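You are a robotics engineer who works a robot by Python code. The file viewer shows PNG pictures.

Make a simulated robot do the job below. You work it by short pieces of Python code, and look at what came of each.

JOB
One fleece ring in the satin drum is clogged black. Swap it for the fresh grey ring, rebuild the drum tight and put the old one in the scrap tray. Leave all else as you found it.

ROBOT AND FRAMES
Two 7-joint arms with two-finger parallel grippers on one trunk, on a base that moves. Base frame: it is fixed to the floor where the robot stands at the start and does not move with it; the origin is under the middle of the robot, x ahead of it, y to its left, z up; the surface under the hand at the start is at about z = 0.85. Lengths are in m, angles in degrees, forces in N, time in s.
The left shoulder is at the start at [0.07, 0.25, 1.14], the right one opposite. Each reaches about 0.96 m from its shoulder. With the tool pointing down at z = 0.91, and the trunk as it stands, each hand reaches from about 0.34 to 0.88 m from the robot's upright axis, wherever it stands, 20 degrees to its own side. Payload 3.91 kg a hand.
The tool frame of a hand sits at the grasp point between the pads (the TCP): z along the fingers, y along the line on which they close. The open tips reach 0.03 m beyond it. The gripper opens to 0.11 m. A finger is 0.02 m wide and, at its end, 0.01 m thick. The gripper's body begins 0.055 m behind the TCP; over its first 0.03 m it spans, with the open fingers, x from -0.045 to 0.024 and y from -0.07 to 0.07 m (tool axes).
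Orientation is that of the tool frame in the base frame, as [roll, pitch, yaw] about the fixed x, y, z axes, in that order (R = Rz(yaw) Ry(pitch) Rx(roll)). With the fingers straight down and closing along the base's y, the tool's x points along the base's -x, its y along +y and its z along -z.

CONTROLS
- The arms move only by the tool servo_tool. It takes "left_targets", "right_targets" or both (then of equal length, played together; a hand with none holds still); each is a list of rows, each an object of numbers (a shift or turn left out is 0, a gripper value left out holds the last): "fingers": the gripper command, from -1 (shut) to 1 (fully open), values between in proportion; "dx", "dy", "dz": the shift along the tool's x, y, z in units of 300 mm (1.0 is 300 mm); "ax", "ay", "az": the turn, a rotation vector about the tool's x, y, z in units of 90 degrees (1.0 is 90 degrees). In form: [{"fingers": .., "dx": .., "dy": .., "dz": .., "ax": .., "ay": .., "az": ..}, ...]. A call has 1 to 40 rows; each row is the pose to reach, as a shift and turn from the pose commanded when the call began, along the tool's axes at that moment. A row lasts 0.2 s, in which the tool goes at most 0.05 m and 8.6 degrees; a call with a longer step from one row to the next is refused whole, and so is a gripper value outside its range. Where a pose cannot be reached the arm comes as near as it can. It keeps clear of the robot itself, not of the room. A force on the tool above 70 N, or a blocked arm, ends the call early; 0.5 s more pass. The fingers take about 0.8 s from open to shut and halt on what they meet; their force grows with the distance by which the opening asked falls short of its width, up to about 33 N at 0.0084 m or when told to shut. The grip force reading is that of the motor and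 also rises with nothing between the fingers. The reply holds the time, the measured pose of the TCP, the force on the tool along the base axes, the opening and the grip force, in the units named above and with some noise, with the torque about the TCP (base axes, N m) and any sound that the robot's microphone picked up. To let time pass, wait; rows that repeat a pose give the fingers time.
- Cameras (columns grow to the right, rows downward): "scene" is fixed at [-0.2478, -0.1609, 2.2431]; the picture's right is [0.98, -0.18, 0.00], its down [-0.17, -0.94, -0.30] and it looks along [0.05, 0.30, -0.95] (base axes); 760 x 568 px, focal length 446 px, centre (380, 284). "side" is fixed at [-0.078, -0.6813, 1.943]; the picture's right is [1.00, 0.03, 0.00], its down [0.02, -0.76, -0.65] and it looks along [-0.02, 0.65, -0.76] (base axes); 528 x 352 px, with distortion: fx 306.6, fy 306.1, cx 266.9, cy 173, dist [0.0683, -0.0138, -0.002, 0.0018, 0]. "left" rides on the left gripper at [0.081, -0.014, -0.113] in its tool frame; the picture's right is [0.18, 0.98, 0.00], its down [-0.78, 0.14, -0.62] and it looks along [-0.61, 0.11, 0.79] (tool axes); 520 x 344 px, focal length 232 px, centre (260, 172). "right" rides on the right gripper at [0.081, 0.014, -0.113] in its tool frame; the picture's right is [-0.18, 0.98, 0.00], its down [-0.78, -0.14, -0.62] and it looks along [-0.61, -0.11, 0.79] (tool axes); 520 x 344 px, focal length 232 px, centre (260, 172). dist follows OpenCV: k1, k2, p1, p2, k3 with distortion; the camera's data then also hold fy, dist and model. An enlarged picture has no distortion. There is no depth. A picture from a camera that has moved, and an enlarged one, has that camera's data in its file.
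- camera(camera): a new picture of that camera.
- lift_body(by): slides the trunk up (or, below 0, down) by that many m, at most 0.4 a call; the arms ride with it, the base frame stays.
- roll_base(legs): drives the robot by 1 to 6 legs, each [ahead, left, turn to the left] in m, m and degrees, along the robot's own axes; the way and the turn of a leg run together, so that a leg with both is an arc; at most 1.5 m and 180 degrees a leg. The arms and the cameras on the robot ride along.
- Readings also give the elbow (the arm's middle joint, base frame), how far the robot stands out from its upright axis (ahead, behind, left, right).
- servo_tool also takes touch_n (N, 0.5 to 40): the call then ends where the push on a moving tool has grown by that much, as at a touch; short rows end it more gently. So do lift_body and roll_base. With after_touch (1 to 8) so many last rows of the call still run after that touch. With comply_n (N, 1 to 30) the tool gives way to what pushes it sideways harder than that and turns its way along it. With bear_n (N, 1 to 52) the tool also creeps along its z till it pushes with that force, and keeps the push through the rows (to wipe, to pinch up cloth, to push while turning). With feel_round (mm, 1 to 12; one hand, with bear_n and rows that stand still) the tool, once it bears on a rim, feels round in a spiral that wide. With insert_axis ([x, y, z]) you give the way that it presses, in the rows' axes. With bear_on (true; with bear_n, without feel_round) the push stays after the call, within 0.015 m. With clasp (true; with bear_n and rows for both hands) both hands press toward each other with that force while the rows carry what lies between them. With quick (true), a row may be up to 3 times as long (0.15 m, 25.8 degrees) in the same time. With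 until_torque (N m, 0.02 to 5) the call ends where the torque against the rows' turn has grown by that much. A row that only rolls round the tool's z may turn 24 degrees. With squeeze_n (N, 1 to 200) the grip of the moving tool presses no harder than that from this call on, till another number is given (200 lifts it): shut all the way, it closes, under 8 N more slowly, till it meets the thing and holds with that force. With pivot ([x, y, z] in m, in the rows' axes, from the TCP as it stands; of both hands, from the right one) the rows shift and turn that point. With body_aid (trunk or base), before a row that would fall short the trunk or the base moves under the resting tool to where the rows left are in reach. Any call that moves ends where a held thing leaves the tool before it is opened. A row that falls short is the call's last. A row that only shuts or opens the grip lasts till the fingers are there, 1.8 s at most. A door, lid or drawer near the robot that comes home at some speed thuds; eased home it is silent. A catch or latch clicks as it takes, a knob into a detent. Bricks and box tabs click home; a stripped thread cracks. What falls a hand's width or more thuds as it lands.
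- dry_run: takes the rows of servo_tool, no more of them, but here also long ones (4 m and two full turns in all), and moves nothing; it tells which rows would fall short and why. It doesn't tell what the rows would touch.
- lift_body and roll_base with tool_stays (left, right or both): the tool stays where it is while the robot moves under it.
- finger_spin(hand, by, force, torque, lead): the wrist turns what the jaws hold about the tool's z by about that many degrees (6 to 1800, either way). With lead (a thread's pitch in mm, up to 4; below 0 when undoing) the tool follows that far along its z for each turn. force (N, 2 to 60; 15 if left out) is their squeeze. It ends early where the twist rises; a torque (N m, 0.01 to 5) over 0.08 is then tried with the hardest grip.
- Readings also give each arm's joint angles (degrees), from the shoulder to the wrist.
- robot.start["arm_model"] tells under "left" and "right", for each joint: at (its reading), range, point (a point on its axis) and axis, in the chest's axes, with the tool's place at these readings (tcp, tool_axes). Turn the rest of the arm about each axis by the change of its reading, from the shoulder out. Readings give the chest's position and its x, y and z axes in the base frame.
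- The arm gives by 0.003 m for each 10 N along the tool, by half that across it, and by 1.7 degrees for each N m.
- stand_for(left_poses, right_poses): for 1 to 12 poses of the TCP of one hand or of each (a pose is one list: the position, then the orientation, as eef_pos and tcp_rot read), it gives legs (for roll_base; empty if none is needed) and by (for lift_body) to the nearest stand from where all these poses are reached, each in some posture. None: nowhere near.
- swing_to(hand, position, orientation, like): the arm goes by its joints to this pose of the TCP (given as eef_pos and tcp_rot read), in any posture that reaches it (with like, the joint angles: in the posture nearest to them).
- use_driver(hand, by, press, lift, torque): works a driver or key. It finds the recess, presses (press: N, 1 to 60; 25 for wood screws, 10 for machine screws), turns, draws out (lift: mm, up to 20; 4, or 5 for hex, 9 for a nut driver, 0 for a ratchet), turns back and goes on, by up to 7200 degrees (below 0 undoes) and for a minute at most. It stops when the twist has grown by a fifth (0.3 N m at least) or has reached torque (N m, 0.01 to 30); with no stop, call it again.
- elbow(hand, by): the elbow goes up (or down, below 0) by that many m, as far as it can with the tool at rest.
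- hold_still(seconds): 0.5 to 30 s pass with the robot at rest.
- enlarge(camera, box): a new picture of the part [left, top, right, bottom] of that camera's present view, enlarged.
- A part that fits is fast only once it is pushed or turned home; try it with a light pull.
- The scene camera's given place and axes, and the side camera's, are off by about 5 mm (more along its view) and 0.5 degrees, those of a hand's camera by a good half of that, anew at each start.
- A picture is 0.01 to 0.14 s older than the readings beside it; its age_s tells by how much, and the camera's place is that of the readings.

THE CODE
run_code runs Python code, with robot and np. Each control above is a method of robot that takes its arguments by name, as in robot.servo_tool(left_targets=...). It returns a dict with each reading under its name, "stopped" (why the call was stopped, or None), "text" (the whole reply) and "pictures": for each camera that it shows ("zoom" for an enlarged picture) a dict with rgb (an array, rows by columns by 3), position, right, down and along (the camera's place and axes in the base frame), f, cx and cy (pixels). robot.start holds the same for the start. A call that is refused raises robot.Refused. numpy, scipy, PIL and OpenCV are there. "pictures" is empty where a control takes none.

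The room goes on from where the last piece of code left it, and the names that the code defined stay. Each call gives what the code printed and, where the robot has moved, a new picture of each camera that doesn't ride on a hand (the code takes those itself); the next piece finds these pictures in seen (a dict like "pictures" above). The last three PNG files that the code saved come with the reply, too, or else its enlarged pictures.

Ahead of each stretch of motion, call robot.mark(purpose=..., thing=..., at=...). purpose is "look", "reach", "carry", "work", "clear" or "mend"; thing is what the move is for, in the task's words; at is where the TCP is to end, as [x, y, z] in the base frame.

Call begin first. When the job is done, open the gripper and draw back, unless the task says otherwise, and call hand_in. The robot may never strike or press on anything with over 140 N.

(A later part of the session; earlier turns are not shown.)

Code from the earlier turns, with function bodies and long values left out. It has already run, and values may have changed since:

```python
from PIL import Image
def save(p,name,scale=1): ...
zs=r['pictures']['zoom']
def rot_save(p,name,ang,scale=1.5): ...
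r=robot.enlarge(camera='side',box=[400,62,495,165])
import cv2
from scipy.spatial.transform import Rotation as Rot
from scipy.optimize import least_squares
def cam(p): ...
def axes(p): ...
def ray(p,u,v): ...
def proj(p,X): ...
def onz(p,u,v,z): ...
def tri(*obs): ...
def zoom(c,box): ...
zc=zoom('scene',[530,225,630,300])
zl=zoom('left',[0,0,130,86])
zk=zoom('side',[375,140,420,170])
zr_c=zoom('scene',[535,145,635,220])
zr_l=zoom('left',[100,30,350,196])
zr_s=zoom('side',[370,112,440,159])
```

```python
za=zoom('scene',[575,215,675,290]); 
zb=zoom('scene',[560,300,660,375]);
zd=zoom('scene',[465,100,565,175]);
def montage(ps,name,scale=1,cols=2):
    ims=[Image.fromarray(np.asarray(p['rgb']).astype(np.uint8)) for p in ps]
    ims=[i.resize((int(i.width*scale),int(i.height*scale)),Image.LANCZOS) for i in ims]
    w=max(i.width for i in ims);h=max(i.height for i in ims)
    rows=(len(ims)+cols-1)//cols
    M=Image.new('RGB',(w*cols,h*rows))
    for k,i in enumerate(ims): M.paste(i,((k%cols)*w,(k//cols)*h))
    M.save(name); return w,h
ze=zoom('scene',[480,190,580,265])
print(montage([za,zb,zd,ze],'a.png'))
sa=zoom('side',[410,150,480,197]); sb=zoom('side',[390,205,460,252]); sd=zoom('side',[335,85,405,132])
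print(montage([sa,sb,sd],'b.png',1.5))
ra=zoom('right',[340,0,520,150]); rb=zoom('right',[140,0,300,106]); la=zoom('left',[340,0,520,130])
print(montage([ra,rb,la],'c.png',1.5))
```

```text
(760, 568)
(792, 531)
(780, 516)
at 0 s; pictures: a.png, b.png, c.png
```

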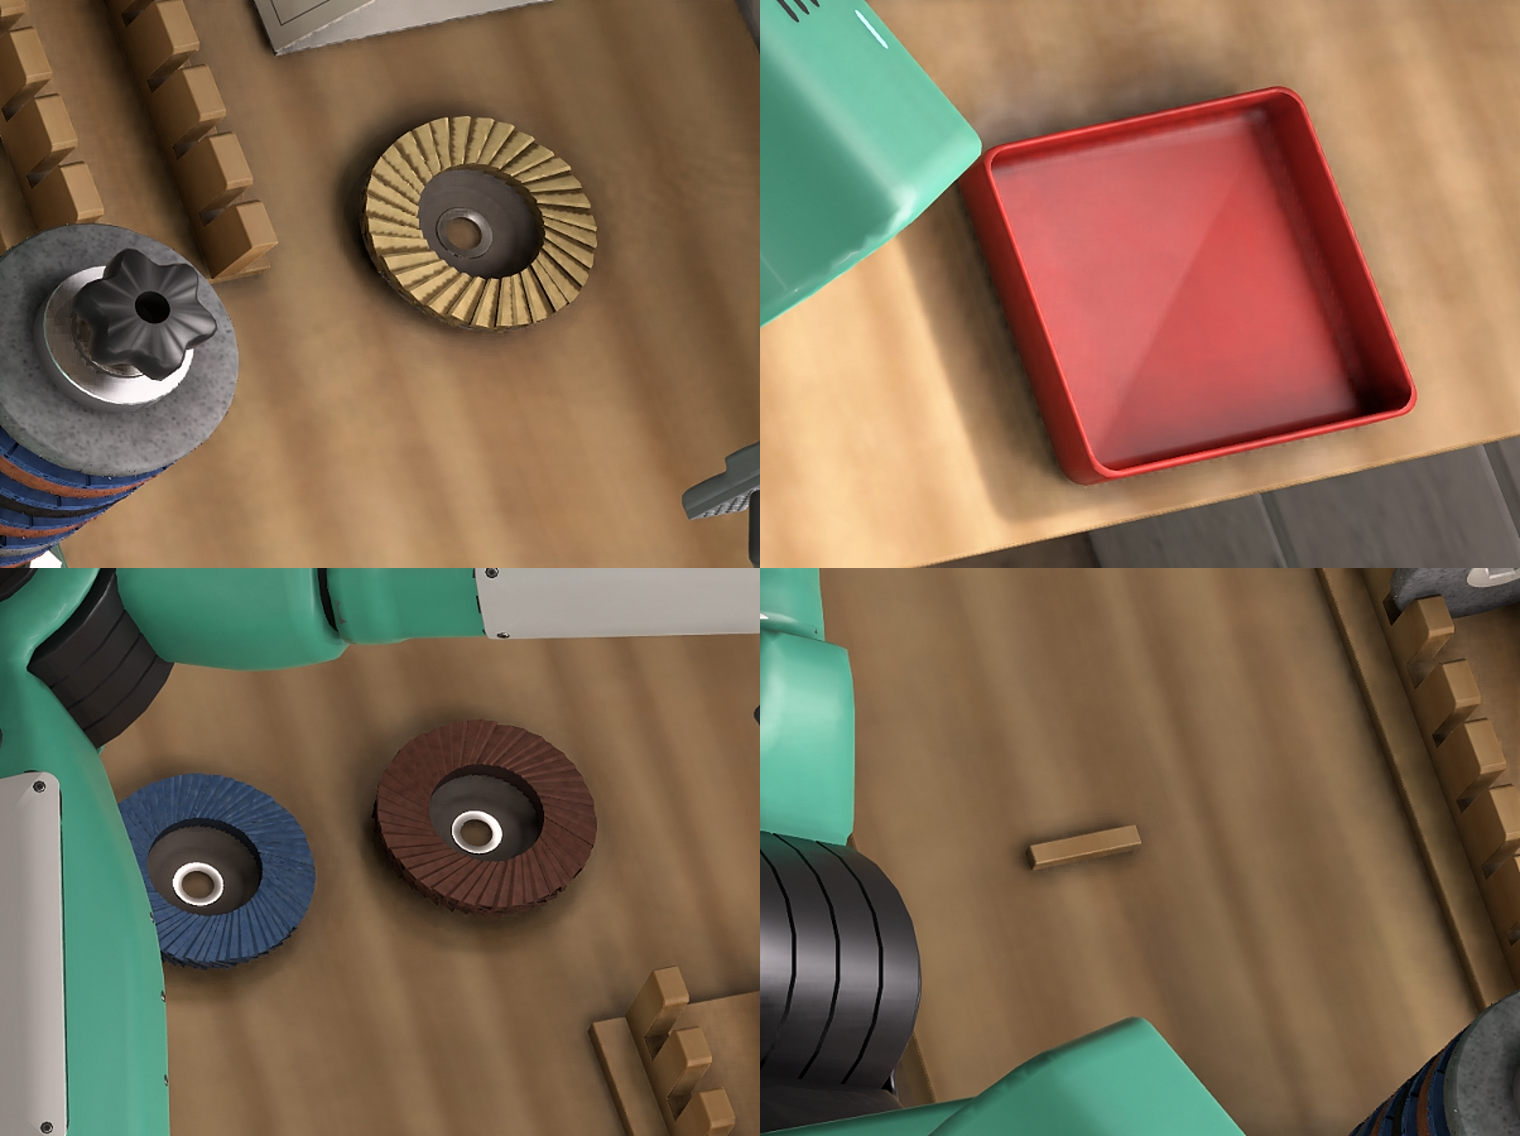

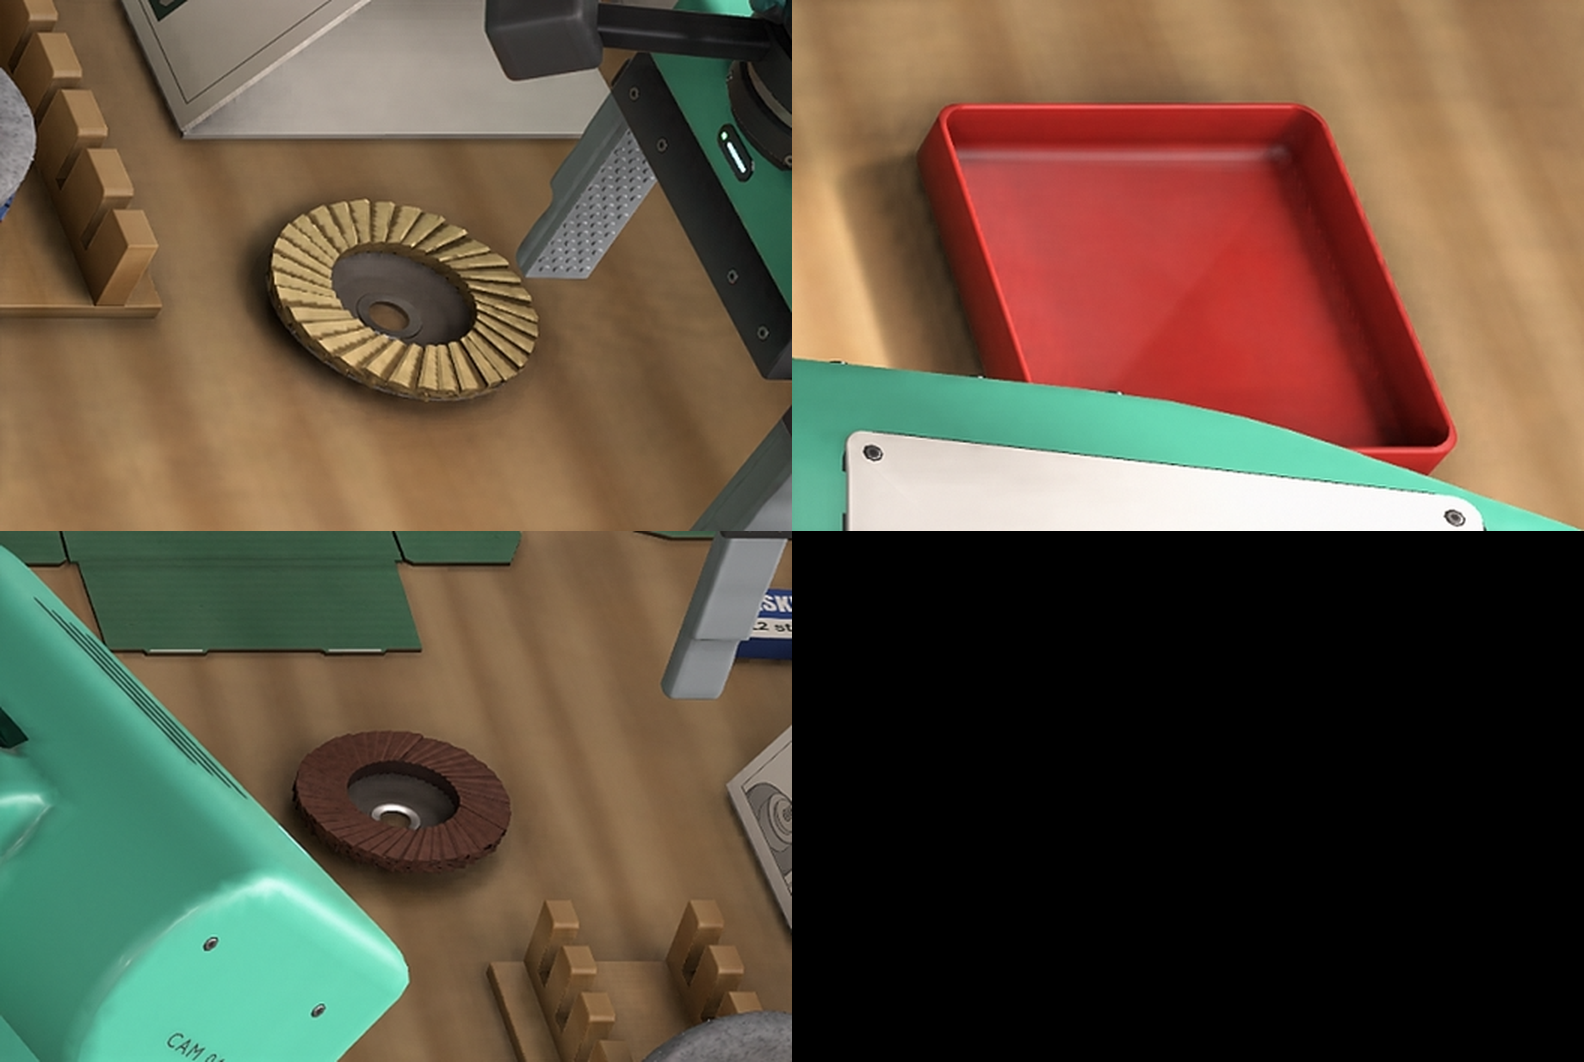

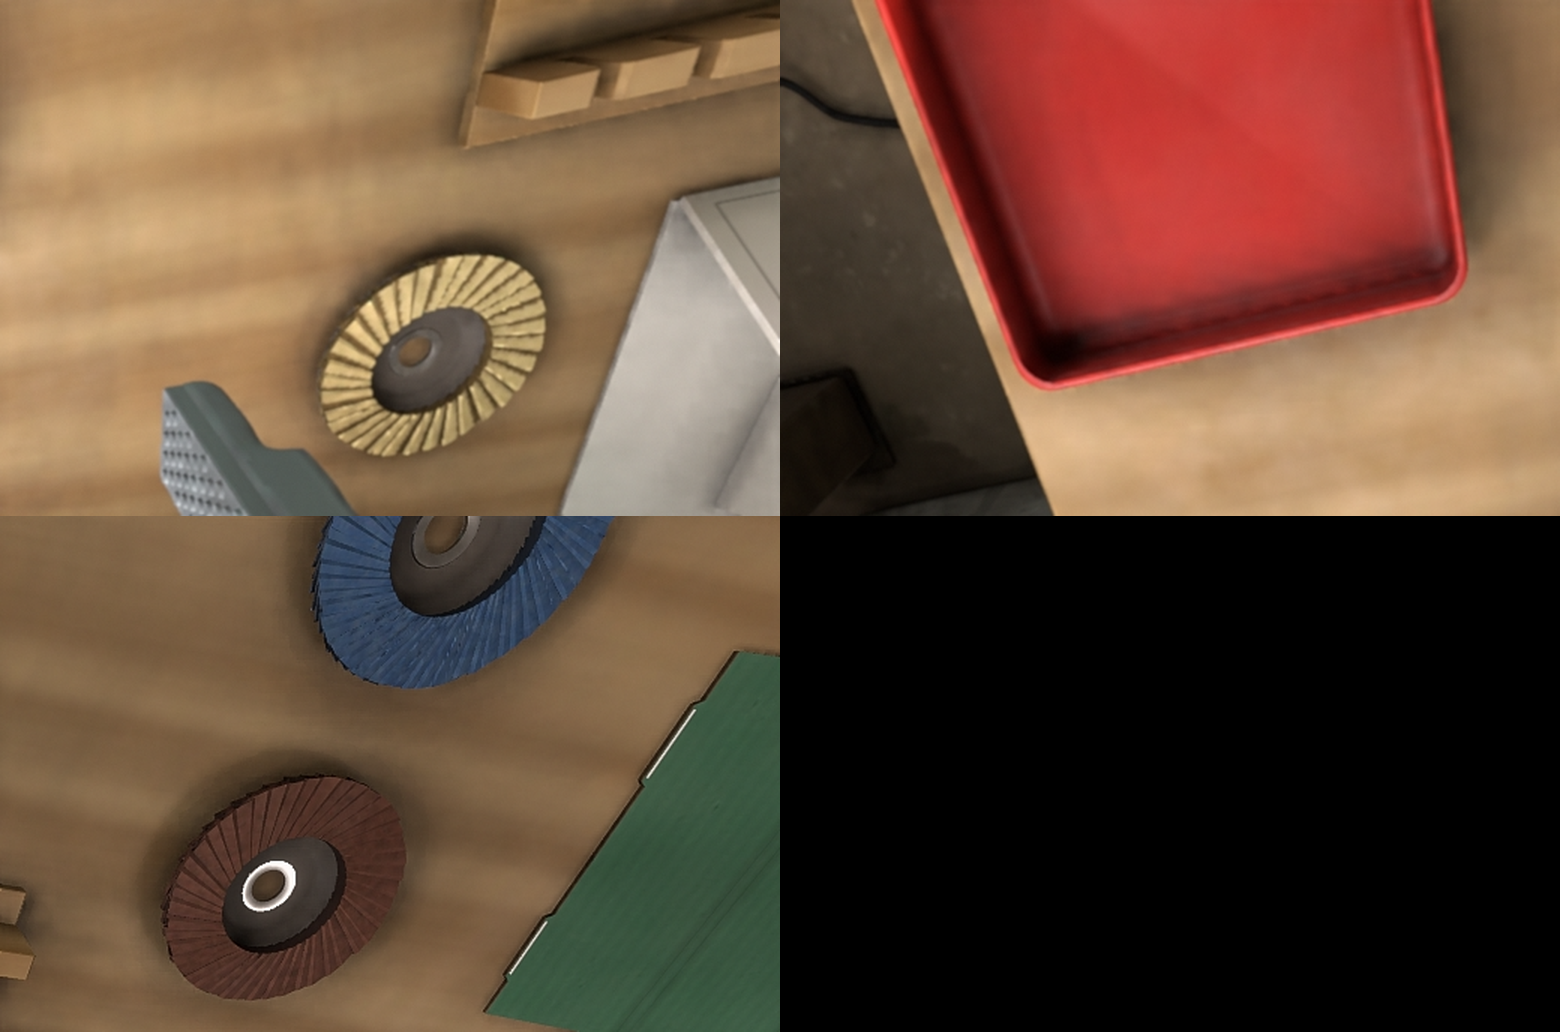

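```python
OBS={}
def ob(name,camname,p,u,v,s=1.0,sig=1.5): OBS.setdefault(name,[]).append((camname,{k:x for k,x in p.items() if k!='rgb'},u/s,v/s,sig/s))
for n,a,b,c in [('BL',(755,496),(906,568),(725,649)),('TL',(958,375),(1119,402),(709,799)),('TR',(1042,575),(1211,580),(538,780)),('BR',(833,691),(989,748),(564,630)),
 ('KC',(895,534),(1055,577),(634,713)),('J1',(693,374),(846,458),(832,657)),('J2',(946,213),(1110,250),(817,847)),('rackc',(95,172),(175,213),(1192,333))]:
    ob(n,'scene',zr_c,*a,1.5,2);ob(n,'side',zr_s,*b,2.5,2);ob(n,'left',zr_l,*c,2.5,2)
ob('FBR','scene',zr_c,877,832,1.5,2);ob('FBR','left',zr_l,455,608,2.5,2);ob('FBR','side',sa,186,104,1.5)
ob('knob','scene',zc,740,347,1.5);ob('knob','side',zk,616,300,2)
ob('bolt','scene',zc,578,735,1.5);ob('bolt','side',zs,583,606,2)
ob('yel','scene',za,463,232);ob('yel','side',sa,389,316,1.5,2);ob('yel','right',ra,414,350,1.5,2)
ob('red','scene',zd,477,832-568);ob('red','side',sd,396,819-531,1.5,3);ob('red','left',la,269,885-516,1.5)
ob('blue','scene',zd,198,884-568);ob('blue','left',la,445,534-516,1.5,2)
ob('cardc','scene',za,276,54);ob('cardc','side',sa,183,135,1.5,2);ob('cardc','right',ra,675,200,1.5,3);ob('cardc','left',zr_l,438,591,2.5,3)
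ob('rackc2','scene',za,269,266,1,2);ob('rackc2','side',sa,160,307,1.5,2);ob('rackc2','right',ra,467,147,1.5,3)
ob('mat','side',sd,421,650-531,1.5,2);ob('mat','left',la,487,1011-516,1.5,2)
ob('tray1','scene',zb,1294-760,92,1,3);ob('tray1','side',sb,1317-792,110,1.5,4);ob('tray1','right',rb,1459-780,293,1.5,4)
ob('tray2','scene',zb,1412-760,406,1,3);ob('tray2','side',sb,1452-792,447,1.5,4);ob('tray2','right',rb,1033-780,383,1.5,4)
CAMS=['scene','side','left','right']
CORR={c:np.zeros(6) for c in CAMS}
def corr(p,c,x=None):
    x=CORR[c] if x is None else x
    A=axes(p); q=dict(p)
    q['position']=np.array(p['position'],float)+A.T@x[:3]
    A2=Rot.from_rotvec(x[3:]).as_matrix()@A
    q['right'],q['down'],q['along']=A2
    return q
KNOWN={}
def BA(verbose=True):
    names=list(OBS)
    X0=[KNOWN[n][0] if n in KNOWN else tri(*[(o[1],o[2],o[3]) for o in OBS[n]])[0] for n in names]
    def res(x):
        out=[]
        for i,c in enumerate(CAMS):
            s=[.005,.005,.008,.0087,.0087,.0087] if i<2 else [.003,.003,.004,.005,.005,.005]
            out+=list(x[6*i:6*i+6]/np.array(s)*1.5)
        for j,n in enumerate(names):
            X=x[24+3*j:27+3*j]
            if n in KNOWN: out+=list((X-KNOWN[n][0])/KNOWN[n][1])
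            for c,p,u,v,sg in OBS[n]:
                i=CAMS.index(c)
                out+=list((proj(corr(p,c,x[6*i:6*i+6]),X)[0]-[u,v])/sg)
        return np.array(out)
    s=least_squares(res,np.r_[np.zeros(24),np.ravel(X0)],x_scale=0.003,loss='soft_l1')
    for i,c in enumerate(CAMS): CORR[c]=s.x[6*i:6*i+6]; print(c,np.round(CORR[c][:3]*1000,1),np.round(np.degrees(CORR[c][3:]),2))
    P={n:s.x[24+3*j:27+3*j] for j,n in enumerate(names)}
    if verbose:
        for n in names: print(n,np.round(P[n],4),[np.round(np.linalg.norm(proj(corr(p,c),P[n])[0]-[u,v])/sg,1) for c,p,u,v,sg in OBS[n]])
    return P
np.set_printoptions(suppress=True,precision=4,linewidth=160)
P=BA()
```

```text
scene [-1.9  0.3 -2.9] [0.07 0.26 0.11]
side [ 0.7 -0.4  1.1] [-0.31 -0.03 -0.17]
left [-1.  -2.7  3.9] [-0.12  0.06 -0.09]
right [ 1.1  2.1 -2.3] [ 0.09 -0.15 -0.04]
BL [0.6391 0.4749 0.8688] [np.float64(0.5), np.float64(0.3), np.float64(0.2)]
TL [0.6732 0.4763 0.9272] [np.float64(0.9), np.float64(0.4), np.float64(0.6)]
TR [0.6745 0.4082 0.9284] [np.float64(0.5), np.float64(0.4), np.float64(0.4)]
BR [0.641  0.4071 0.869 ] [np.float64(0.4), np.float64(0.3), np.float64(0.5)]
KC [0.6574 0.4416 0.8977] [np.float64(0.6), np.float64(0.4), np.float64(0.4)]
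J1 [0.6363 0.5205 0.8664] [np.float64(0.8), np.float64(0.6), np.float64(0.3)]
J2 [0.68   0.5225 0.9394] [np.float64(0.6), np.float64(0.5), np.float64(0.0)]
rackc [0.477  0.6246 0.8619] [np.float64(0.5), np.float64(0.2), np.float64(0.6)]
FBR [0.6404 0.3612 0.8656] [np.float64(0.5), np.float64(0.5), np.float64(0.7)]
knob [0.4113 0.1757 1.0908] [np.float64(0.0), np.float64(0.0)]
bolt [0.4547 0.1353 0.8703] [np.float64(0.1), np.float64(0.1)]
yel [0.6928 0.2542 0.8551] [np.float64(0.2), np.float64(0.5), np.float64(1.0)]
red [0.4548 0.7399 0.8574] [np.float64(0.0), np.float64(0.1), np.float64(0.1)]
blue [0.3171 0.7388 0.8526] [np.float64(0.3), np.float64(0.3)]
cardc [0.6396 0.3516 0.8561] [np.float64(0.3), np.float64(0.1), np.float64(0.2), np.float64(0.2)]
rackc2 [0.6    0.2528 0.8596] [np.float64(0.3), np.float64(0.4), np.float64(0.3)]
mat [0.4961 0.8882 0.8544] [np.float64(0.1), np.float64(0.0)]
tray1 [0.5791 0.0346 0.8826] [np.float64(0.3), np.float64(0.3), np.float64(0.2)]
tray2 [ 0.5819 -0.098   0.8809] [np.float64(0.2), np.float64(0.3), np.float64(0.3)]
at 0 s; pictures: none, as the robot has not moved
```

```python
def circ(c,r,n=90,ax=None):
    t=np.linspace(0,2*np.pi,n)
    if ax is None: e1,e2=np.array([1,0,0.]),np.array([0,1,0.])
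    else:
        ax=np.array(ax,float);ax/=np.linalg.norm(ax);e1=np.cross(ax,[0.1,0.2,1]);e1/=np.linalg.norm(e1);e2=np.cross(ax,e1)
    return np.array(c)+r*(np.outer(np.cos(t),e1)+np.outer(np.sin(t),e2))
def overlay(p,c,curves,name,scale=2,gain=1.0):
    q=corr(p,c) if c else p
    im=cv2.resize(np.clip(np.asarray(p['rgb']).astype(float)*gain,0,255).astype(np.uint8),None,fx=scale,fy=scale,interpolation=cv2.INTER_CUBIC)
    cols=[(255,0,0),(0,255,0),(255,255,0),(0,255,255),(255,0,255)]
    for k,cv in enumerate(curves):
        uv=proj(q,cv)*scale
        if len(uv)==1: cv2.drawMarker(im,tuple(int(x) for x in uv[0]),cols[k%5],cv2.MARKER_CROSS,12,1)
        else: cv2.polylines(im,[np.round(uv*16).astype(np.int32)],False,cols[k%5],1,cv2.LINE_AA,4)
    if name: Image.fromarray(im).save(name)
    return im
def fitcirc(sets,x0,fix=None):
    # sets: list of (p,camname,pts,scale) ; horizontal circle x,y,z,r
    def res(x):
        o=[]
        for p,c,pts,s in sets:
            q=corr(p,c)
            for u,v in pts:
                X=onz(q,u/s,v/s,x[2]); o.append((np.hypot(*(X[:2]-x[:2]))-x[3])*1000)
        if fix:
            for i,val in fix.items(): o.append((x[i]-val)*1e5)
        return o
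    s=least_squares(res,x0,x_scale=0.001); return s.x,np.round(s.fun,2)
fx={0:0.4113,1:0.1757}
print('flange top',fitcirc([(zk,'side',[(388,390),(430,470),(520,522),(610,539),(700,513),(737,457),(420,330)],2),(zc,'scene',[(578,380),(600,440),(700,494),(770,470),(610,310),(660,286)],1.5)],[.411,.176,1.06,.028]))
print('washer top',fitcirc([(zk,'side',[(456,385),(490,445),(590,482),(650,470),(682,425)],2),(zc,'scene',[(627,385),(660,432),(715,450)],1.5)],[.411,.176,1.06,.018],fx))
print('grey top',fitcirc([(zk,'side',[(330,283),(440,256),(790,395),(840,480),(848,530)],2),(zc,'scene',[(640,222),(740,247),(830,315),(868,400),(860,480)],1.5)],[.411,.176,1.05,.05],fx))
AX=np.array([0.4113,0.1757])
cur=[circ([*AX,z],.05) for z in [1.05,1.04]]
overlay(zs,'side',cur,'a.png',2,1.3);overlay(zc,'scene',cur,'b.png',1.5,1.3)
```

```text
flange top (array([0.4109, 0.1751, 1.0636, 0.0276]), array([ 0.45,  0.3 , -0.26,  0.01, -0.15,  0.44, -0.22, -0.07,  0.01,  0.12, -0.38, -0.51,  0.26]))
washer top (array([0.4113, 0.1757, 1.0664, 0.0178]), array([ 0.31,  0.6 ,  0.29,  0.05,  0.31, -0.75, -0.98,  0.16,  0.01, -0.  ]))
grey top (array([0.4113, 0.1757, 1.0518, 0.0493]), array([-0.14,  0.  , -0.11, -0.1 ,  0.06, -0.11, -0.72,  0.6 ,  0.66, -0.13,  0.01, -0.01]))
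at 0 s; pictures: a.png, b.png
```

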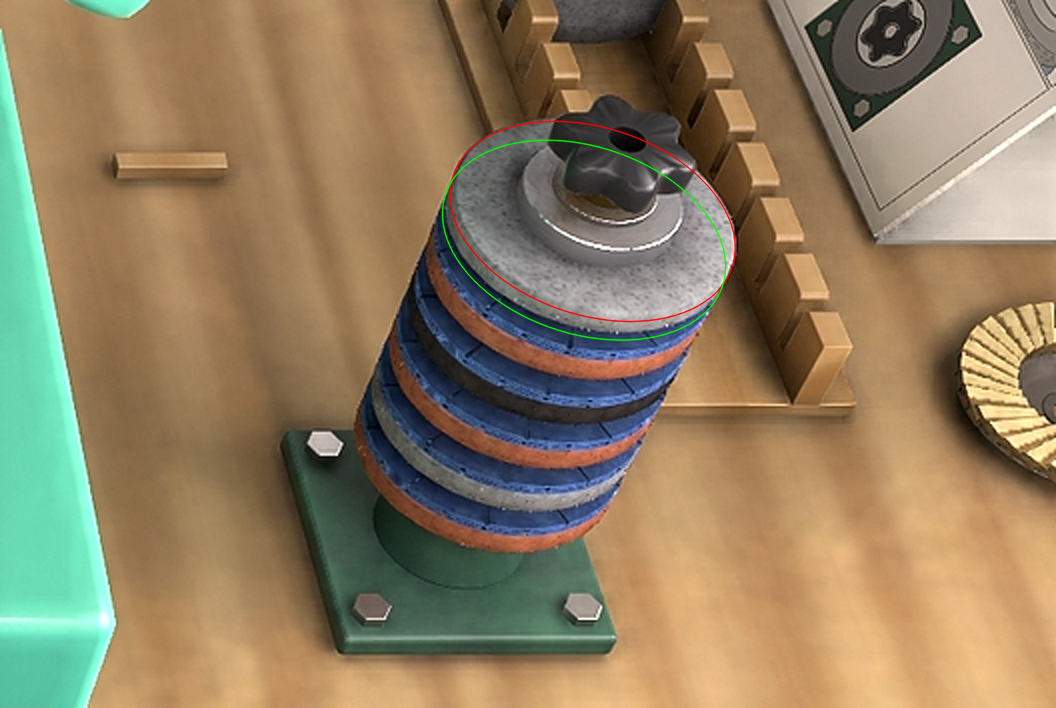

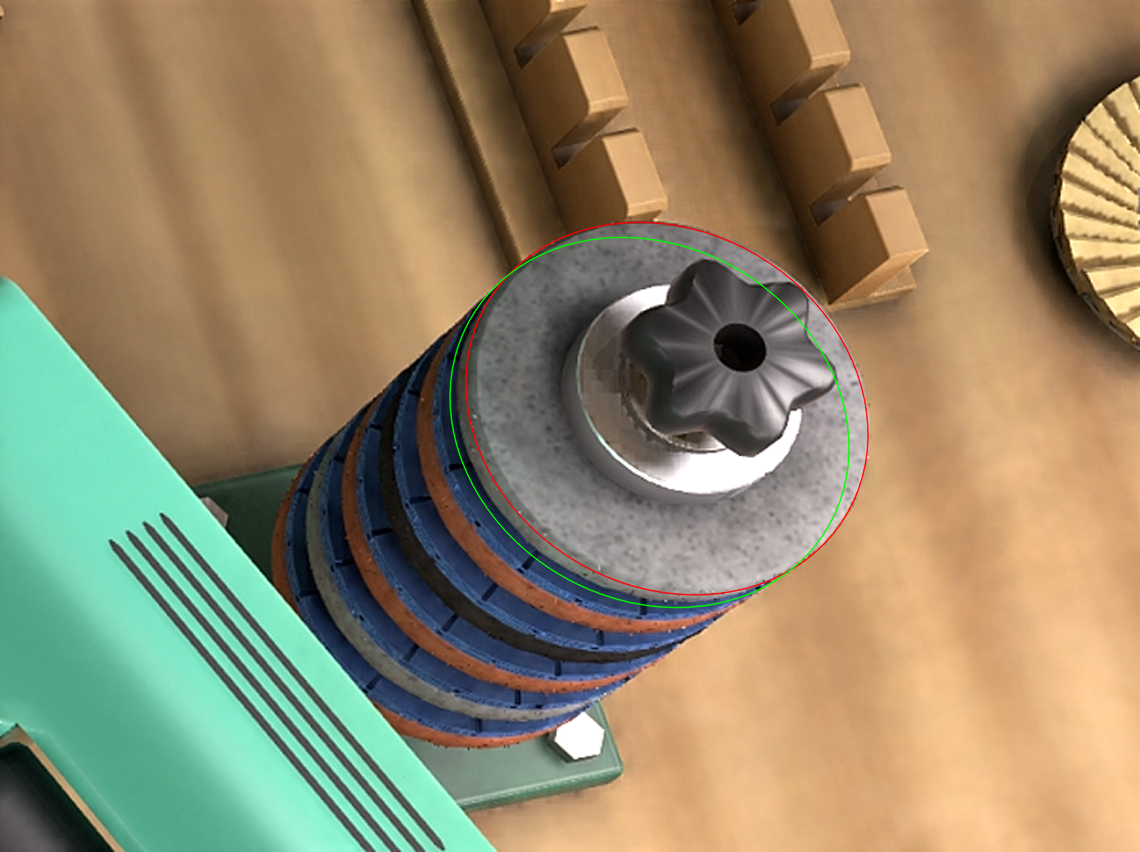

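```python
def sample(p,c,X):
    q=corr(p,c) if c else p
    sh=X.shape[:-1]; uv=proj(q,X.reshape(-1,3)).reshape(*sh,2).astype(np.float32)
    return cv2.remap(np.asarray(p['rgb']).astype(np.uint8),uv[...,0]-0.5,uv[...,1]-0.5,cv2.INTER_CUBIC)
def unwrap(p,c,a0,a1,r=0.05,z0=0.89,z1=1.07,gain=1.6,ax=None):
    ax=AX if ax is None else ax
    zz=np.arange(z1,z0,-0.0002); aa=np.radians(np.linspace(a0,a1,300))
    X=np.stack(np.broadcast_arrays(ax[0]+r*np.cos(aa)[None],ax[1]+r*np.sin(aa)[None],zz[:,None]),-1)
    im=np.clip(sample(p,c,X)*gain,0,255).astype(np.uint8)
    for z in np.arange(z1,z0,-0.005):
        y=int(round((z1-z)/0.0002)); big=abs(z*100-round(z*100))<.01
        cv2.line(im,(0,y),(20 if big else 10,y),(255,255,0),1)
        if big: cv2.putText(im,'%.3f'%z,(22,y+4),0,0.4,(255,255,0),1)
    return im
zs2=zoom('side',[365,160,425,200]); zl2=zoom('left',[0,0,100,66])
Image.fromarray(np.hstack([unwrap(zs,'side',-160,-80),unwrap(zs2,'side',-160,-80),unwrap(zc,'scene',-180,-100),unwrap(zl2,'left',20,100,gain=2.2)])).save('a.png')
def topmap(p,c,z,x0,x1,y0,y1,res=0.001,grid=0.05):
    xs=np.arange(x1,x0,-res); ys=np.arange(y1,y0,-res)
    X=np.stack(np.broadcast_arrays(xs[:,None],ys[None],z),-1).astype(float)
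    im=sample(p,c,X).copy()
    for x in np.arange(np.ceil(x0/grid)*grid,x1,grid):
        r=int(round((x1-x)/res)); cv2.line(im,(0,r),(10,r),(255,255,0),1); cv2.putText(im,'%.3f'%x,(12,r+4),0,0.4,(255,255,0),1)
        for y in np.arange(np.ceil(y0/grid)*grid,y1,grid): cv2.circle(im,(int(round((y1-y)/res)),r),1,(255,255,0),-1)
    for y in np.arange(np.ceil(y0/grid)*grid,y1,grid):
        cc=int(round((y1-y)/res)); cv2.putText(im,'%.3f'%y,(cc-18,12),0,0.35,(255,255,0),1)
    return im
zt=zoom('scene',[420,80,760,400])
Image.fromarray(topmap(zt,'scene',0.853,0.15,0.95,-0.2,0.95,0.0009)).save('b.png')
```

```text
at 0 s; pictures: a.png, b.png
```

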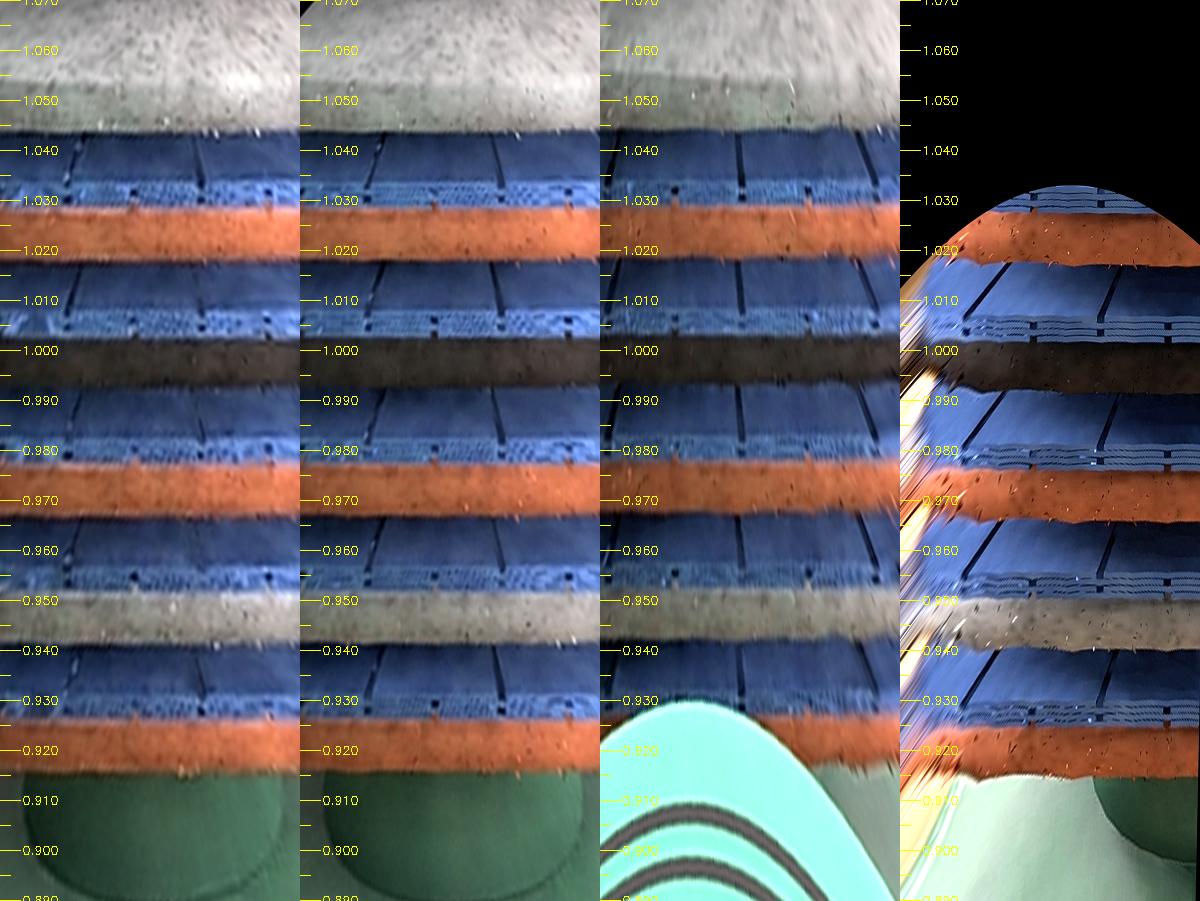

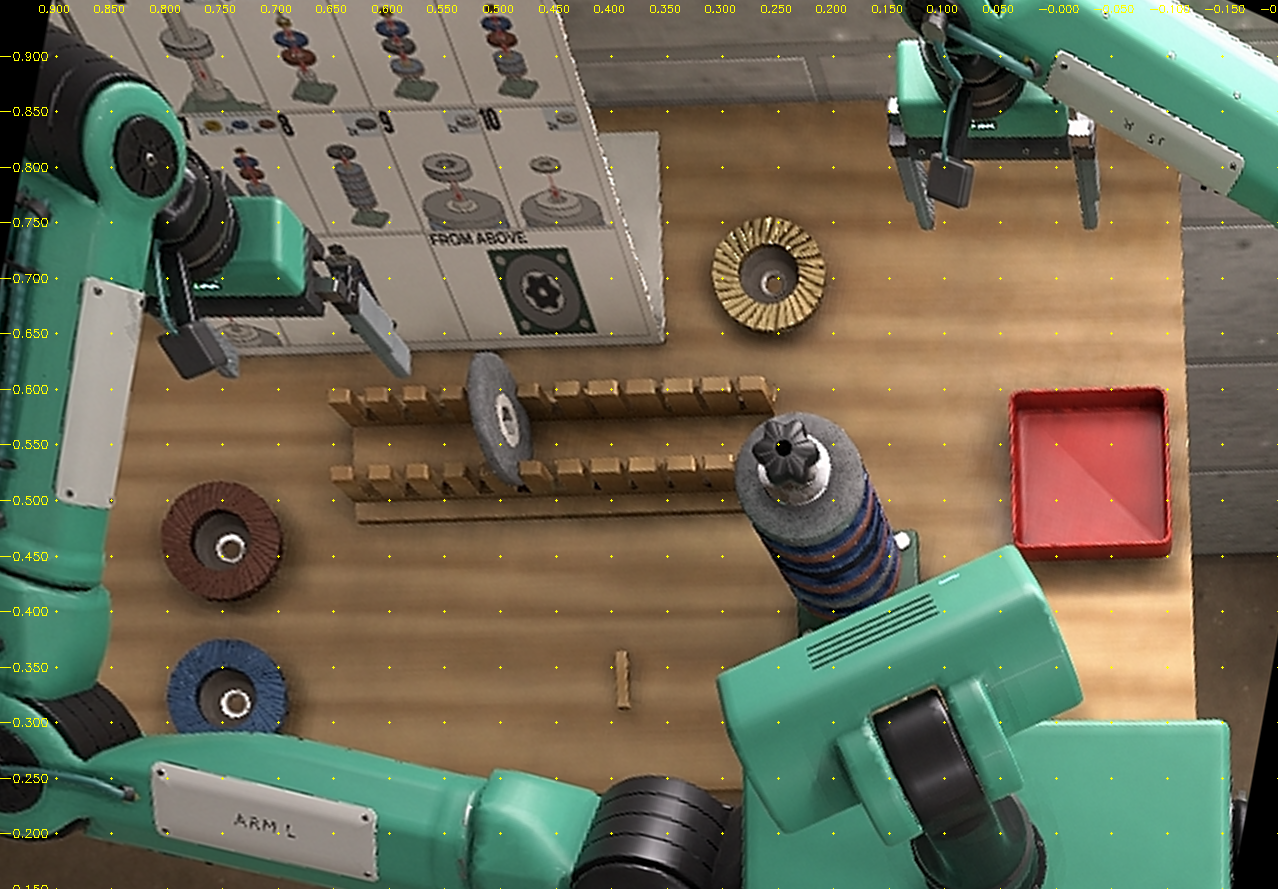

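```python
# fresh ring face: hub outline + hex corners
hexS=[(540,461),(573,435),(621,433),(629,463),(595,492),(547,493)]   # side, scale 2.5
hexC=[(466,510),(498,489),(539,483),(543,497),(510,520),(470,526)]   # scene, scale 1.5
qs,qc=corr(zr_s,'side'),corr(zr_c,'scene')
H=np.array([tri((qs,a[0]/2.5,a[1]/2.5),(qc,b[0]/1.5,b[1]/1.5))[0] for a,b in zip(hexS,hexC)])
print(H,H.mean(0),np.linalg.norm(H-H.mean(0),axis=1))
ql=corr(zr_l,'left')
print('teeth top',tri((qs,293/2.5,130/2.5),(qc,207/1.5,112/1.5),(ql,1173/2.5,428/2.5)),tri((qs,535/2.5,130/2.5),(qc,422/1.5,73/1.5),(ql,1117/2.5,593/2.5)))
qk=corr(zc,'scene')
for u,v in [(708,260),(800,288),(837,375),(757,455),(662,425),(630,330)]:
    X=onz(qk,u/1.5,v/1.5,1.086); d=X[:2]-AX; print(np.hypot(*d).round(4),np.degrees(np.arctan2(d[1],d[0])).round(1))
AM=robot.start['arm_model']
def T_of(r,h):
    T=np.eye(4);T[:3,:3]=Rot.from_euler('xyz',r[h+'_tcp_rot'],degrees=True).as_matrix();T[:3,3]=r[h+'_eef_pos'];return T
def fk(h,q,chest=None):
    m=AM[h];T=np.eye(4);pts=[]
    for i in range(7):
        p=np.array(m['point'][i]);a=np.array(m['axis'][i]);a=a/np.linalg.norm(a)
        pts.append(T[:3,:3]@p+T[:3,3])
        R=Rot.from_rotvec(a*np.radians(q[i]-m['at'][i])).as_matrix();M=np.eye(4);M[:3,:3]=R;M[:3,3]=p-R@p;T=T@M
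    E=np.eye(4);E[:3,:3]=np.array(m['tool_axes']).T;E[:3,3]=m['tcp'];T=T@E
    c=np.array([0.0048,0.0017,1.1394]) if chest is None else np.array(chest)
    T[:3,3]+=c
    return T,np.array(pts)+c
def ik(h,T,q0,dz=0,w=0.002):
    rg=np.array(AM[h]['range']);c=[0.0048,0.0017,1.1394+dz];q0=np.clip(q0,rg[:,0]+1.1,rg[:,1]-1.1)
    def res(q):
        F,_=fk(h,q,c); return np.r_[(F[:3,3]-T[:3,3])*100,Rot.from_matrix(F[:3,:3].T@T[:3,:3]).as_rotvec()*30,w*(q-q0),0.05*((q-rg.mean(1))/(rg[:,1]-rg[:,0])*2)**3]
    s=least_squares(res,q0,bounds=(rg[:,0]+1,rg[:,1]-1)); return s.x,np.linalg.norm(s.fun[:6]),fk(h,s.x,c)[1]
def pose(p,yaw=0,tilt=0):
    # yaw 0: tool x = -X, fingers down. tilt>0: fingers lean toward the camera side (+x of tool), about tool y
    T=np.eye(4);T[:3,:3]=Rot.from_euler('z',yaw,degrees=True).as_matrix()@np.diag([-1,1,-1.])@Rot.from_euler('y',tilt,degrees=True).as_matrix();T[:3,3]=p;return T
q0=np.array(AM['left']['at'])
for dz in (0,0.1,0.2):
  for nm,T in [('knob',pose([.411,.176,1.10])),('up',pose([.411,.176,1.135])),('knob-45',pose([.411,.176,1.135],-45)),('knob45',pose([.411,.176,1.135],45)),('table',pose([.37,.52,.885])),('pickA',pose([.545,.47,.925],90,-50)),('putA',pose([.411,.19,1.12],90,40)),('putA120',pose([.411,.19,1.12],120,40)),('pickB',pose([.545,.50,.925],-90,-50)),('putB',pose([.40,.176,1.12],-150,40))]:
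    q,e,pts=ik('left',T,q0,dz); print(dz,nm,np.round(q),round(e,2),'elbow',pts[3].round(2),'wrist',pts[5].round(2))
```

```text
[[0.5256 0.4654 0.9128]
 [0.5319 0.4664 0.9213]
 [0.5432 0.4652 0.9233]
 [0.5489 0.4654 0.9129]
 [0.5427 0.4642 0.9035]
 [0.531  0.465  0.9022]] [0.5372 0.4653 0.9127] [0.0116 0.0102 0.0122 0.0117 0.0107 0.0122]
teeth top (array([0.4986, 0.6177, 0.8981]), [0.0002, 0.001, 0.0008]) (array([0.5666, 0.6194, 0.8984]), [0.0002, 0.0005, 0.0003])
0.0249 84.7
0.0261 31.7
0.0256 -22.6
0.0264 -94.8
0.0269 -146.7
0.0247 154.9
0 knob [ 130.   47. -109.  127.  118.  -84.   75.] 0.0 elbow [0.3  0.53 1.32] wrist [0.41 0.18 1.29]
0 up [ 134.   46. -108.  125.  123.  -86.   73.] 0.0 elbow [0.29 0.52 1.34] wrist [0.41 0.18 1.33]
0 knob-45 [ 129.   47. -102.  125.  121.  -89.   30.] 0.0 elbow [0.3  0.53 1.32] wrist [0.41 0.18 1.33]
0 knob45 [ 139.   45. -114.  125.  125.  -83.  115.] 0.0 elbow [0.27 0.52 1.36] wrist [0.41 0.18 1.33]
0 table [ 122.  102. -129.  122.   81.  -87.   23.] 0.0 elbow [0.02 0.64 1.09] wrist [0.37 0.52 1.08]
0 pickA [ 104.   56. -123.  107.   60. -107.  141.] 0.0 elbow [0.31 0.57 1.19] wrist [0.54 0.32 1.05]
0 putA [ 137.   67. -121.  129.  136.  -57.  140.] 0.0 elbow [0.19 0.61 1.26] wrist [0.41 0.31 1.27]
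0 putA120 [ 162.   62. -146.  137.  125.  -40.  171.] 1.5 elbow [0.15 0.6  1.32] wrist [0.36 0.3  1.27]
0 pickB [  93.   76. -109.   78.  146.  -79. -101.] 0.0 elbow [0.19 0.63 1.14] wrist [0.54 0.65 1.05]
0 putB [ 133.   36. -104.  142.   91.  -97.  -51.] 0.0 elbow [0.32 0.47 1.37] wrist [0.29 0.12 1.27]
0.1 knob [ 117.   47. -111.  132.  104.  -77.   80.] 0.0 elbow [0.33 0.53 1.37] wrist [0.41 0.18 1.29]
0.1 up [ 122.   47. -111.  131.  109.  -79.   78.] 0.0 elbow [0.32 0.53 1.39] wrist [0.41 0.18 1.33]
0.1 knob-45 [ 119.   48. -107.  131.  108.  -81.   34.] 0.0 elbow [0.32 0.53 1.37] wrist [0.41 0.18 1.33]
0.1 knob45 [ 125.   46. -114.  131.  110.  -77.  122.] 0.0 elbow [0.31 0.52 1.4 ] wrist [0.41 0.18 1.33]
0.1 table [ 113.   96. -139.  117.   75.  -68.   25.] 0.0 elbow [0.05 0.65 1.22] wrist [0.37 0.52 1.08]
0.1 pickA [  91.   53. -122.  102.   54. -100.  146.] 0.0 elbow [0.33 0.56 1.24] wrist [0.54 0.32 1.05]
0.1 putA [ 125.   69. -125.  133.  124.  -48.  137.] 0.0 elbow [0.21 0.62 1.32] wrist [0.41 0.31 1.27]
0.1 putA120 [ 145.   68. -146.  139.  108.  -34.  171.] 3.12 elbow [0.17 0.62 1.36] wrist [0.37 0.32 1.27]
0.1 pickB [  78.   72. -104.   72.  147.  -74. -110.] 0.0 elbow [0.21 0.62 1.21] wrist [0.54 0.65 1.05]
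0.1 putB [ 118.   31. -110.  143.   76.  -99.  -41.] 1.83 elbow [0.38 0.44 1.4 ] wrist [0.31 0.1  1.27]
0.2 knob [ 102.   46. -113.  132.   87.  -74.   84.] 0.0 elbow [0.35 0.53 1.4 ] wrist [0.41 0.18 1.29]
0.2 up [ 108.   47. -113.  132.   93.  -75.   83.] 0.0 elbow [0.35 0.53 1.42] wrist [0.41 0.18 1.33]
0.2 knob-45 [ 107.   47. -112.  132.   93.  -75.   38.] 0.0 elbow [0.35 0.53 1.42] wrist [0.41 0.18 1.33]
0.2 knob45 [ 108.   47. -113.  132.   93.  -74.  128.] 0.0 elbow [0.35 0.53 1.42] wrist [0.41 0.18 1.33]
0.2 table [  94.   83. -139.  109.   73.  -47.   32.] 0.0 elbow [0.13 0.65 1.33] wrist [0.37 0.52 1.08]
0.2 pickA [  80.   48. -122.   92.   50.  -94.  150.] 0.0 elbow [0.35 0.53 1.28] wrist [0.55 0.32 1.05]
0.2 putA [ 111.   67. -128.  131.  112.  -38.  135.] 0.0 elbow [0.23 0.61 1.39] wrist [0.41 0.31 1.27]
0.2 putA120 [ 10.  40.  -9. 142.  65. -90. 171.] 0.0 elbow [0.14 0.5  1.04] wrist [0.35 0.3  1.27]
0.2 pickB [  61.   65.  -94.   61.  148.  -72. -119.] 0.0 elbow [0.24 0.6  1.25] wrist [0.54 0.65 1.05]
0.2 putB [ 111.   24. -127.  143.   59.  -93.  -28.] 1.07 elbow [0.42 0.4  1.46] wrist [0.3  0.11 1.26]
at 0 s; pictures: none, as the robot has not moved
```

```python
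from scipy.spatial.transform import Slerp
from scipy.ndimage import gaussian_filter1d
LAST=robot.start
CMD={h:T_of(robot.start,h) for h in('left','right')}
GAP={'left':0.11,'right':0.11}
def g2f(g): return float(np.clip(g/0.055-1,-1,1))
def row(T0,T,g=None):
    D=np.linalg.inv(T0)@T; rv=Rot.from_matrix(D[:3,:3]).as_rotvec()/(np.pi/2); d=D[:3,3]/0.3
    r=dict(dx=float(d[0]),dy=float(d[1]),dz=float(d[2]),ax=float(rv[0]),ay=float(rv[1]),az=float(rv[2]))
    if g is not None: r['fingers']=g2f(g)
    return r
def path(Ts,step=0.04,astep=7.5,blend=0.0,nmin=1,ease=True):
    # poses along a polyline through Ts, corners rounded, eased at both ends
    ps=np.array([T[:3,3] for T in Ts]); Rs=Rot.from_matrix([T[:3,:3] for T in Ts])
    L=[max(np.linalg.norm(ps[i+1]-ps[i])/step,np.degrees((Rs[i].inv()*Rs[i+1]).magnitude())/astep,1e-6) for i in range(len(Ts)-1)]
    S=np.r_[0,np.cumsum(L)]; s=np.linspace(0,S[-1],1000)
    Pp=np.stack([np.interp(s,S,ps[:,k]) for k in range(3)],1); Q=Slerp(S,Rs)(s).as_quat()
    for i in range(1,len(Q)):
        if Q[i]@Q[i-1]<0: Q[i]*=-1
    if blend>0 and len(Ts)>2:
        sg=blend/(S[-1]/1000); pad=min(int(4*sg)+1,998)
        def sm(A):
            B=np.vstack([2*A[0]-A[pad:0:-1],A,2*A[-1]-A[-2:-pad-2:-1]]); return gaussian_filter1d(B,sg,axis=0,mode='nearest')[pad:-pad]
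        Pp=sm(Pp);Q=sm(Q)
    if ease and S[-1]>1.5:
        n=max(int(np.ceil(S[-1]+2)),nmin); v=np.ones(n); k=[0.3,0.7]
        v[:2]=k; v[-2:]=np.minimum(v[-2:],k[::-1]); u=np.cumsum(v)/v.sum()
    else:
        n=max(int(np.ceil(S[-1])),nmin); u=np.arange(1,n+1)/n
    out=[]
    for x in u:
        i=x*999; i0=min(int(i),998); f=i-i0
        T=np.eye(4);T[:3,3]=Pp[i0]*(1-f)+Pp[i0+1]*f;T[:3,:3]=Rot.from_quat(Q[i0]*(1-f)+Q[i0+1]*f).as_matrix();out.append(T)
    out[-1]=Ts[-1].copy()
    return out
def show(r,h='left'):
    print(h,'t',r['time_s'],'pos',r[h+'_eef_pos'],'rot',r[h+'_tcp_rot'],'F',r[h+'_ft_force'],'M',r[h+'_wrist_torque'],'gap',r[h+'_finger_gap'],'gf',r[h+'_grasp_force'],'q',r[h+'_joint angles'],'stop',r['stopped'])
    known=('time_s','left_','right_','trunk travel','robot x','stands out','chest ')
    ex=[l for l in r['text'].split('\n') if l.strip() and not l.startswith(known)]
    if ex: print('   >>',' | '.join(ex))
def play(h,poses,gaps=None,dry=False,**kw):
    global LAST
    if gaps is None or np.isscalar(gaps): gaps=[gaps]*len(poses)
    rows=[row(CMD[h],T,g) for T,g in zip(poses,gaps)]
    if dry:
        r=robot.dry_run(**{h+'_targets':rows}); print(r['text']); return r
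    r=robot.servo_tool(**{h+'_targets':rows},**kw); LAST=r
    CMD[h]=poses[-1].copy() if not (r['stopped'] or any(k in kw for k in('bear_n','comply_n'))) else T_of(r,h)
    show(r,h); return r
def move(h,Ts,gap=None,step=0.04,astep=7.5,blend=0.0,nmin=1,hold=0,ease=True,dry=False,**kw):
    if isinstance(Ts,np.ndarray): Ts=[Ts]
    ps=path([CMD[h]]+list(Ts),step,astep,blend,nmin,ease); ps+= [ps[-1]]*hold
    return play(h,ps,gap,dry,**kw)
def shift(T,d):
    T=T.copy();T[:3,3]+=np.array(d,float);return T
Th=pose([0.4113,0.1757,1.15],31)
move('left',Th,0.07,dry=True)
robot.mark(purpose='reach',thing='star knob of the satin drum',at=[0.4113,0.1757,1.103])
r=move('left',Th,0.07)
print(r['text'])
L1=robot.camera(camera='left')['pictures']['left']; save(L1,'a.png',2)
L1z=zoom('left',[170,60,350,180]); save(L1z,'b.png',2)
```

```text
every row is in reach
left t 3.0 pos [0.4087, 0.1724, 1.1539] rot [180.0, -0.3, -149.0] F [0.3, -0.5, 0.3] M [0.01, -0.01, -0.02] gap 0.0699 gf 0.1 q [139.7, 44.3, -111.1, 123.3, 127.0, -85.4, 101.8] stop None
   >> left joints allow a turn about the tool's z of: [290.0, -90.0]
time_s: 3.0
left_eef_pos: [0.4087, 0.1724, 1.1539]
left_tcp_rot: [180.0, -0.3, -149.0]
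left_ft_force: [0.3, -0.5, 0.3]
left_wrist_torque: [0.01, -0.01, -0.02]
left_finger_gap: 0.0699
left_grasp_force: 0.1
left_joint angles: [139.7, 44.3, -111.1, 123.3, 127.0, -85.4, 101.8]
left_elbow: [0.2663, 0.5161, 1.3627]
right_eef_pos: [0.5785, 0.0057, 1.1265]
right_tcp_rot: [-179.9, -0.1, -180.0]
right_ft_force: [0.4, -0.1, 0.0]
right_wrist_torque: [0.02, -0.01, 0.0]
right_finger_gap: 0.11
right_grasp_force: 0.0
right_joint angles: [94.6, 12.7, -69.1, 85.7, -87.0, 112.2, -105.6]
right_elbow: [0.4632, -0.3202, 1.1808]
left joints allow a turn about the tool's z of: [290.0, -90.0]
trunk travel left (down, up): [-0.575, 0.365]
robot x, y, heading: [0.002, -0.0016, -0.2]
stands out: [0.627, 0.29, 0.596, 0.397]
chest position: [0.0041, 0.0007, 1.1386]
chest axes: [[1.0, -0.0001, -0.0038], [0.0001, 1.0, -0.0009], [0.0038, 0.0009, 1.0]]
at 3 s; pictures: scene, side, a.png, b.png
```

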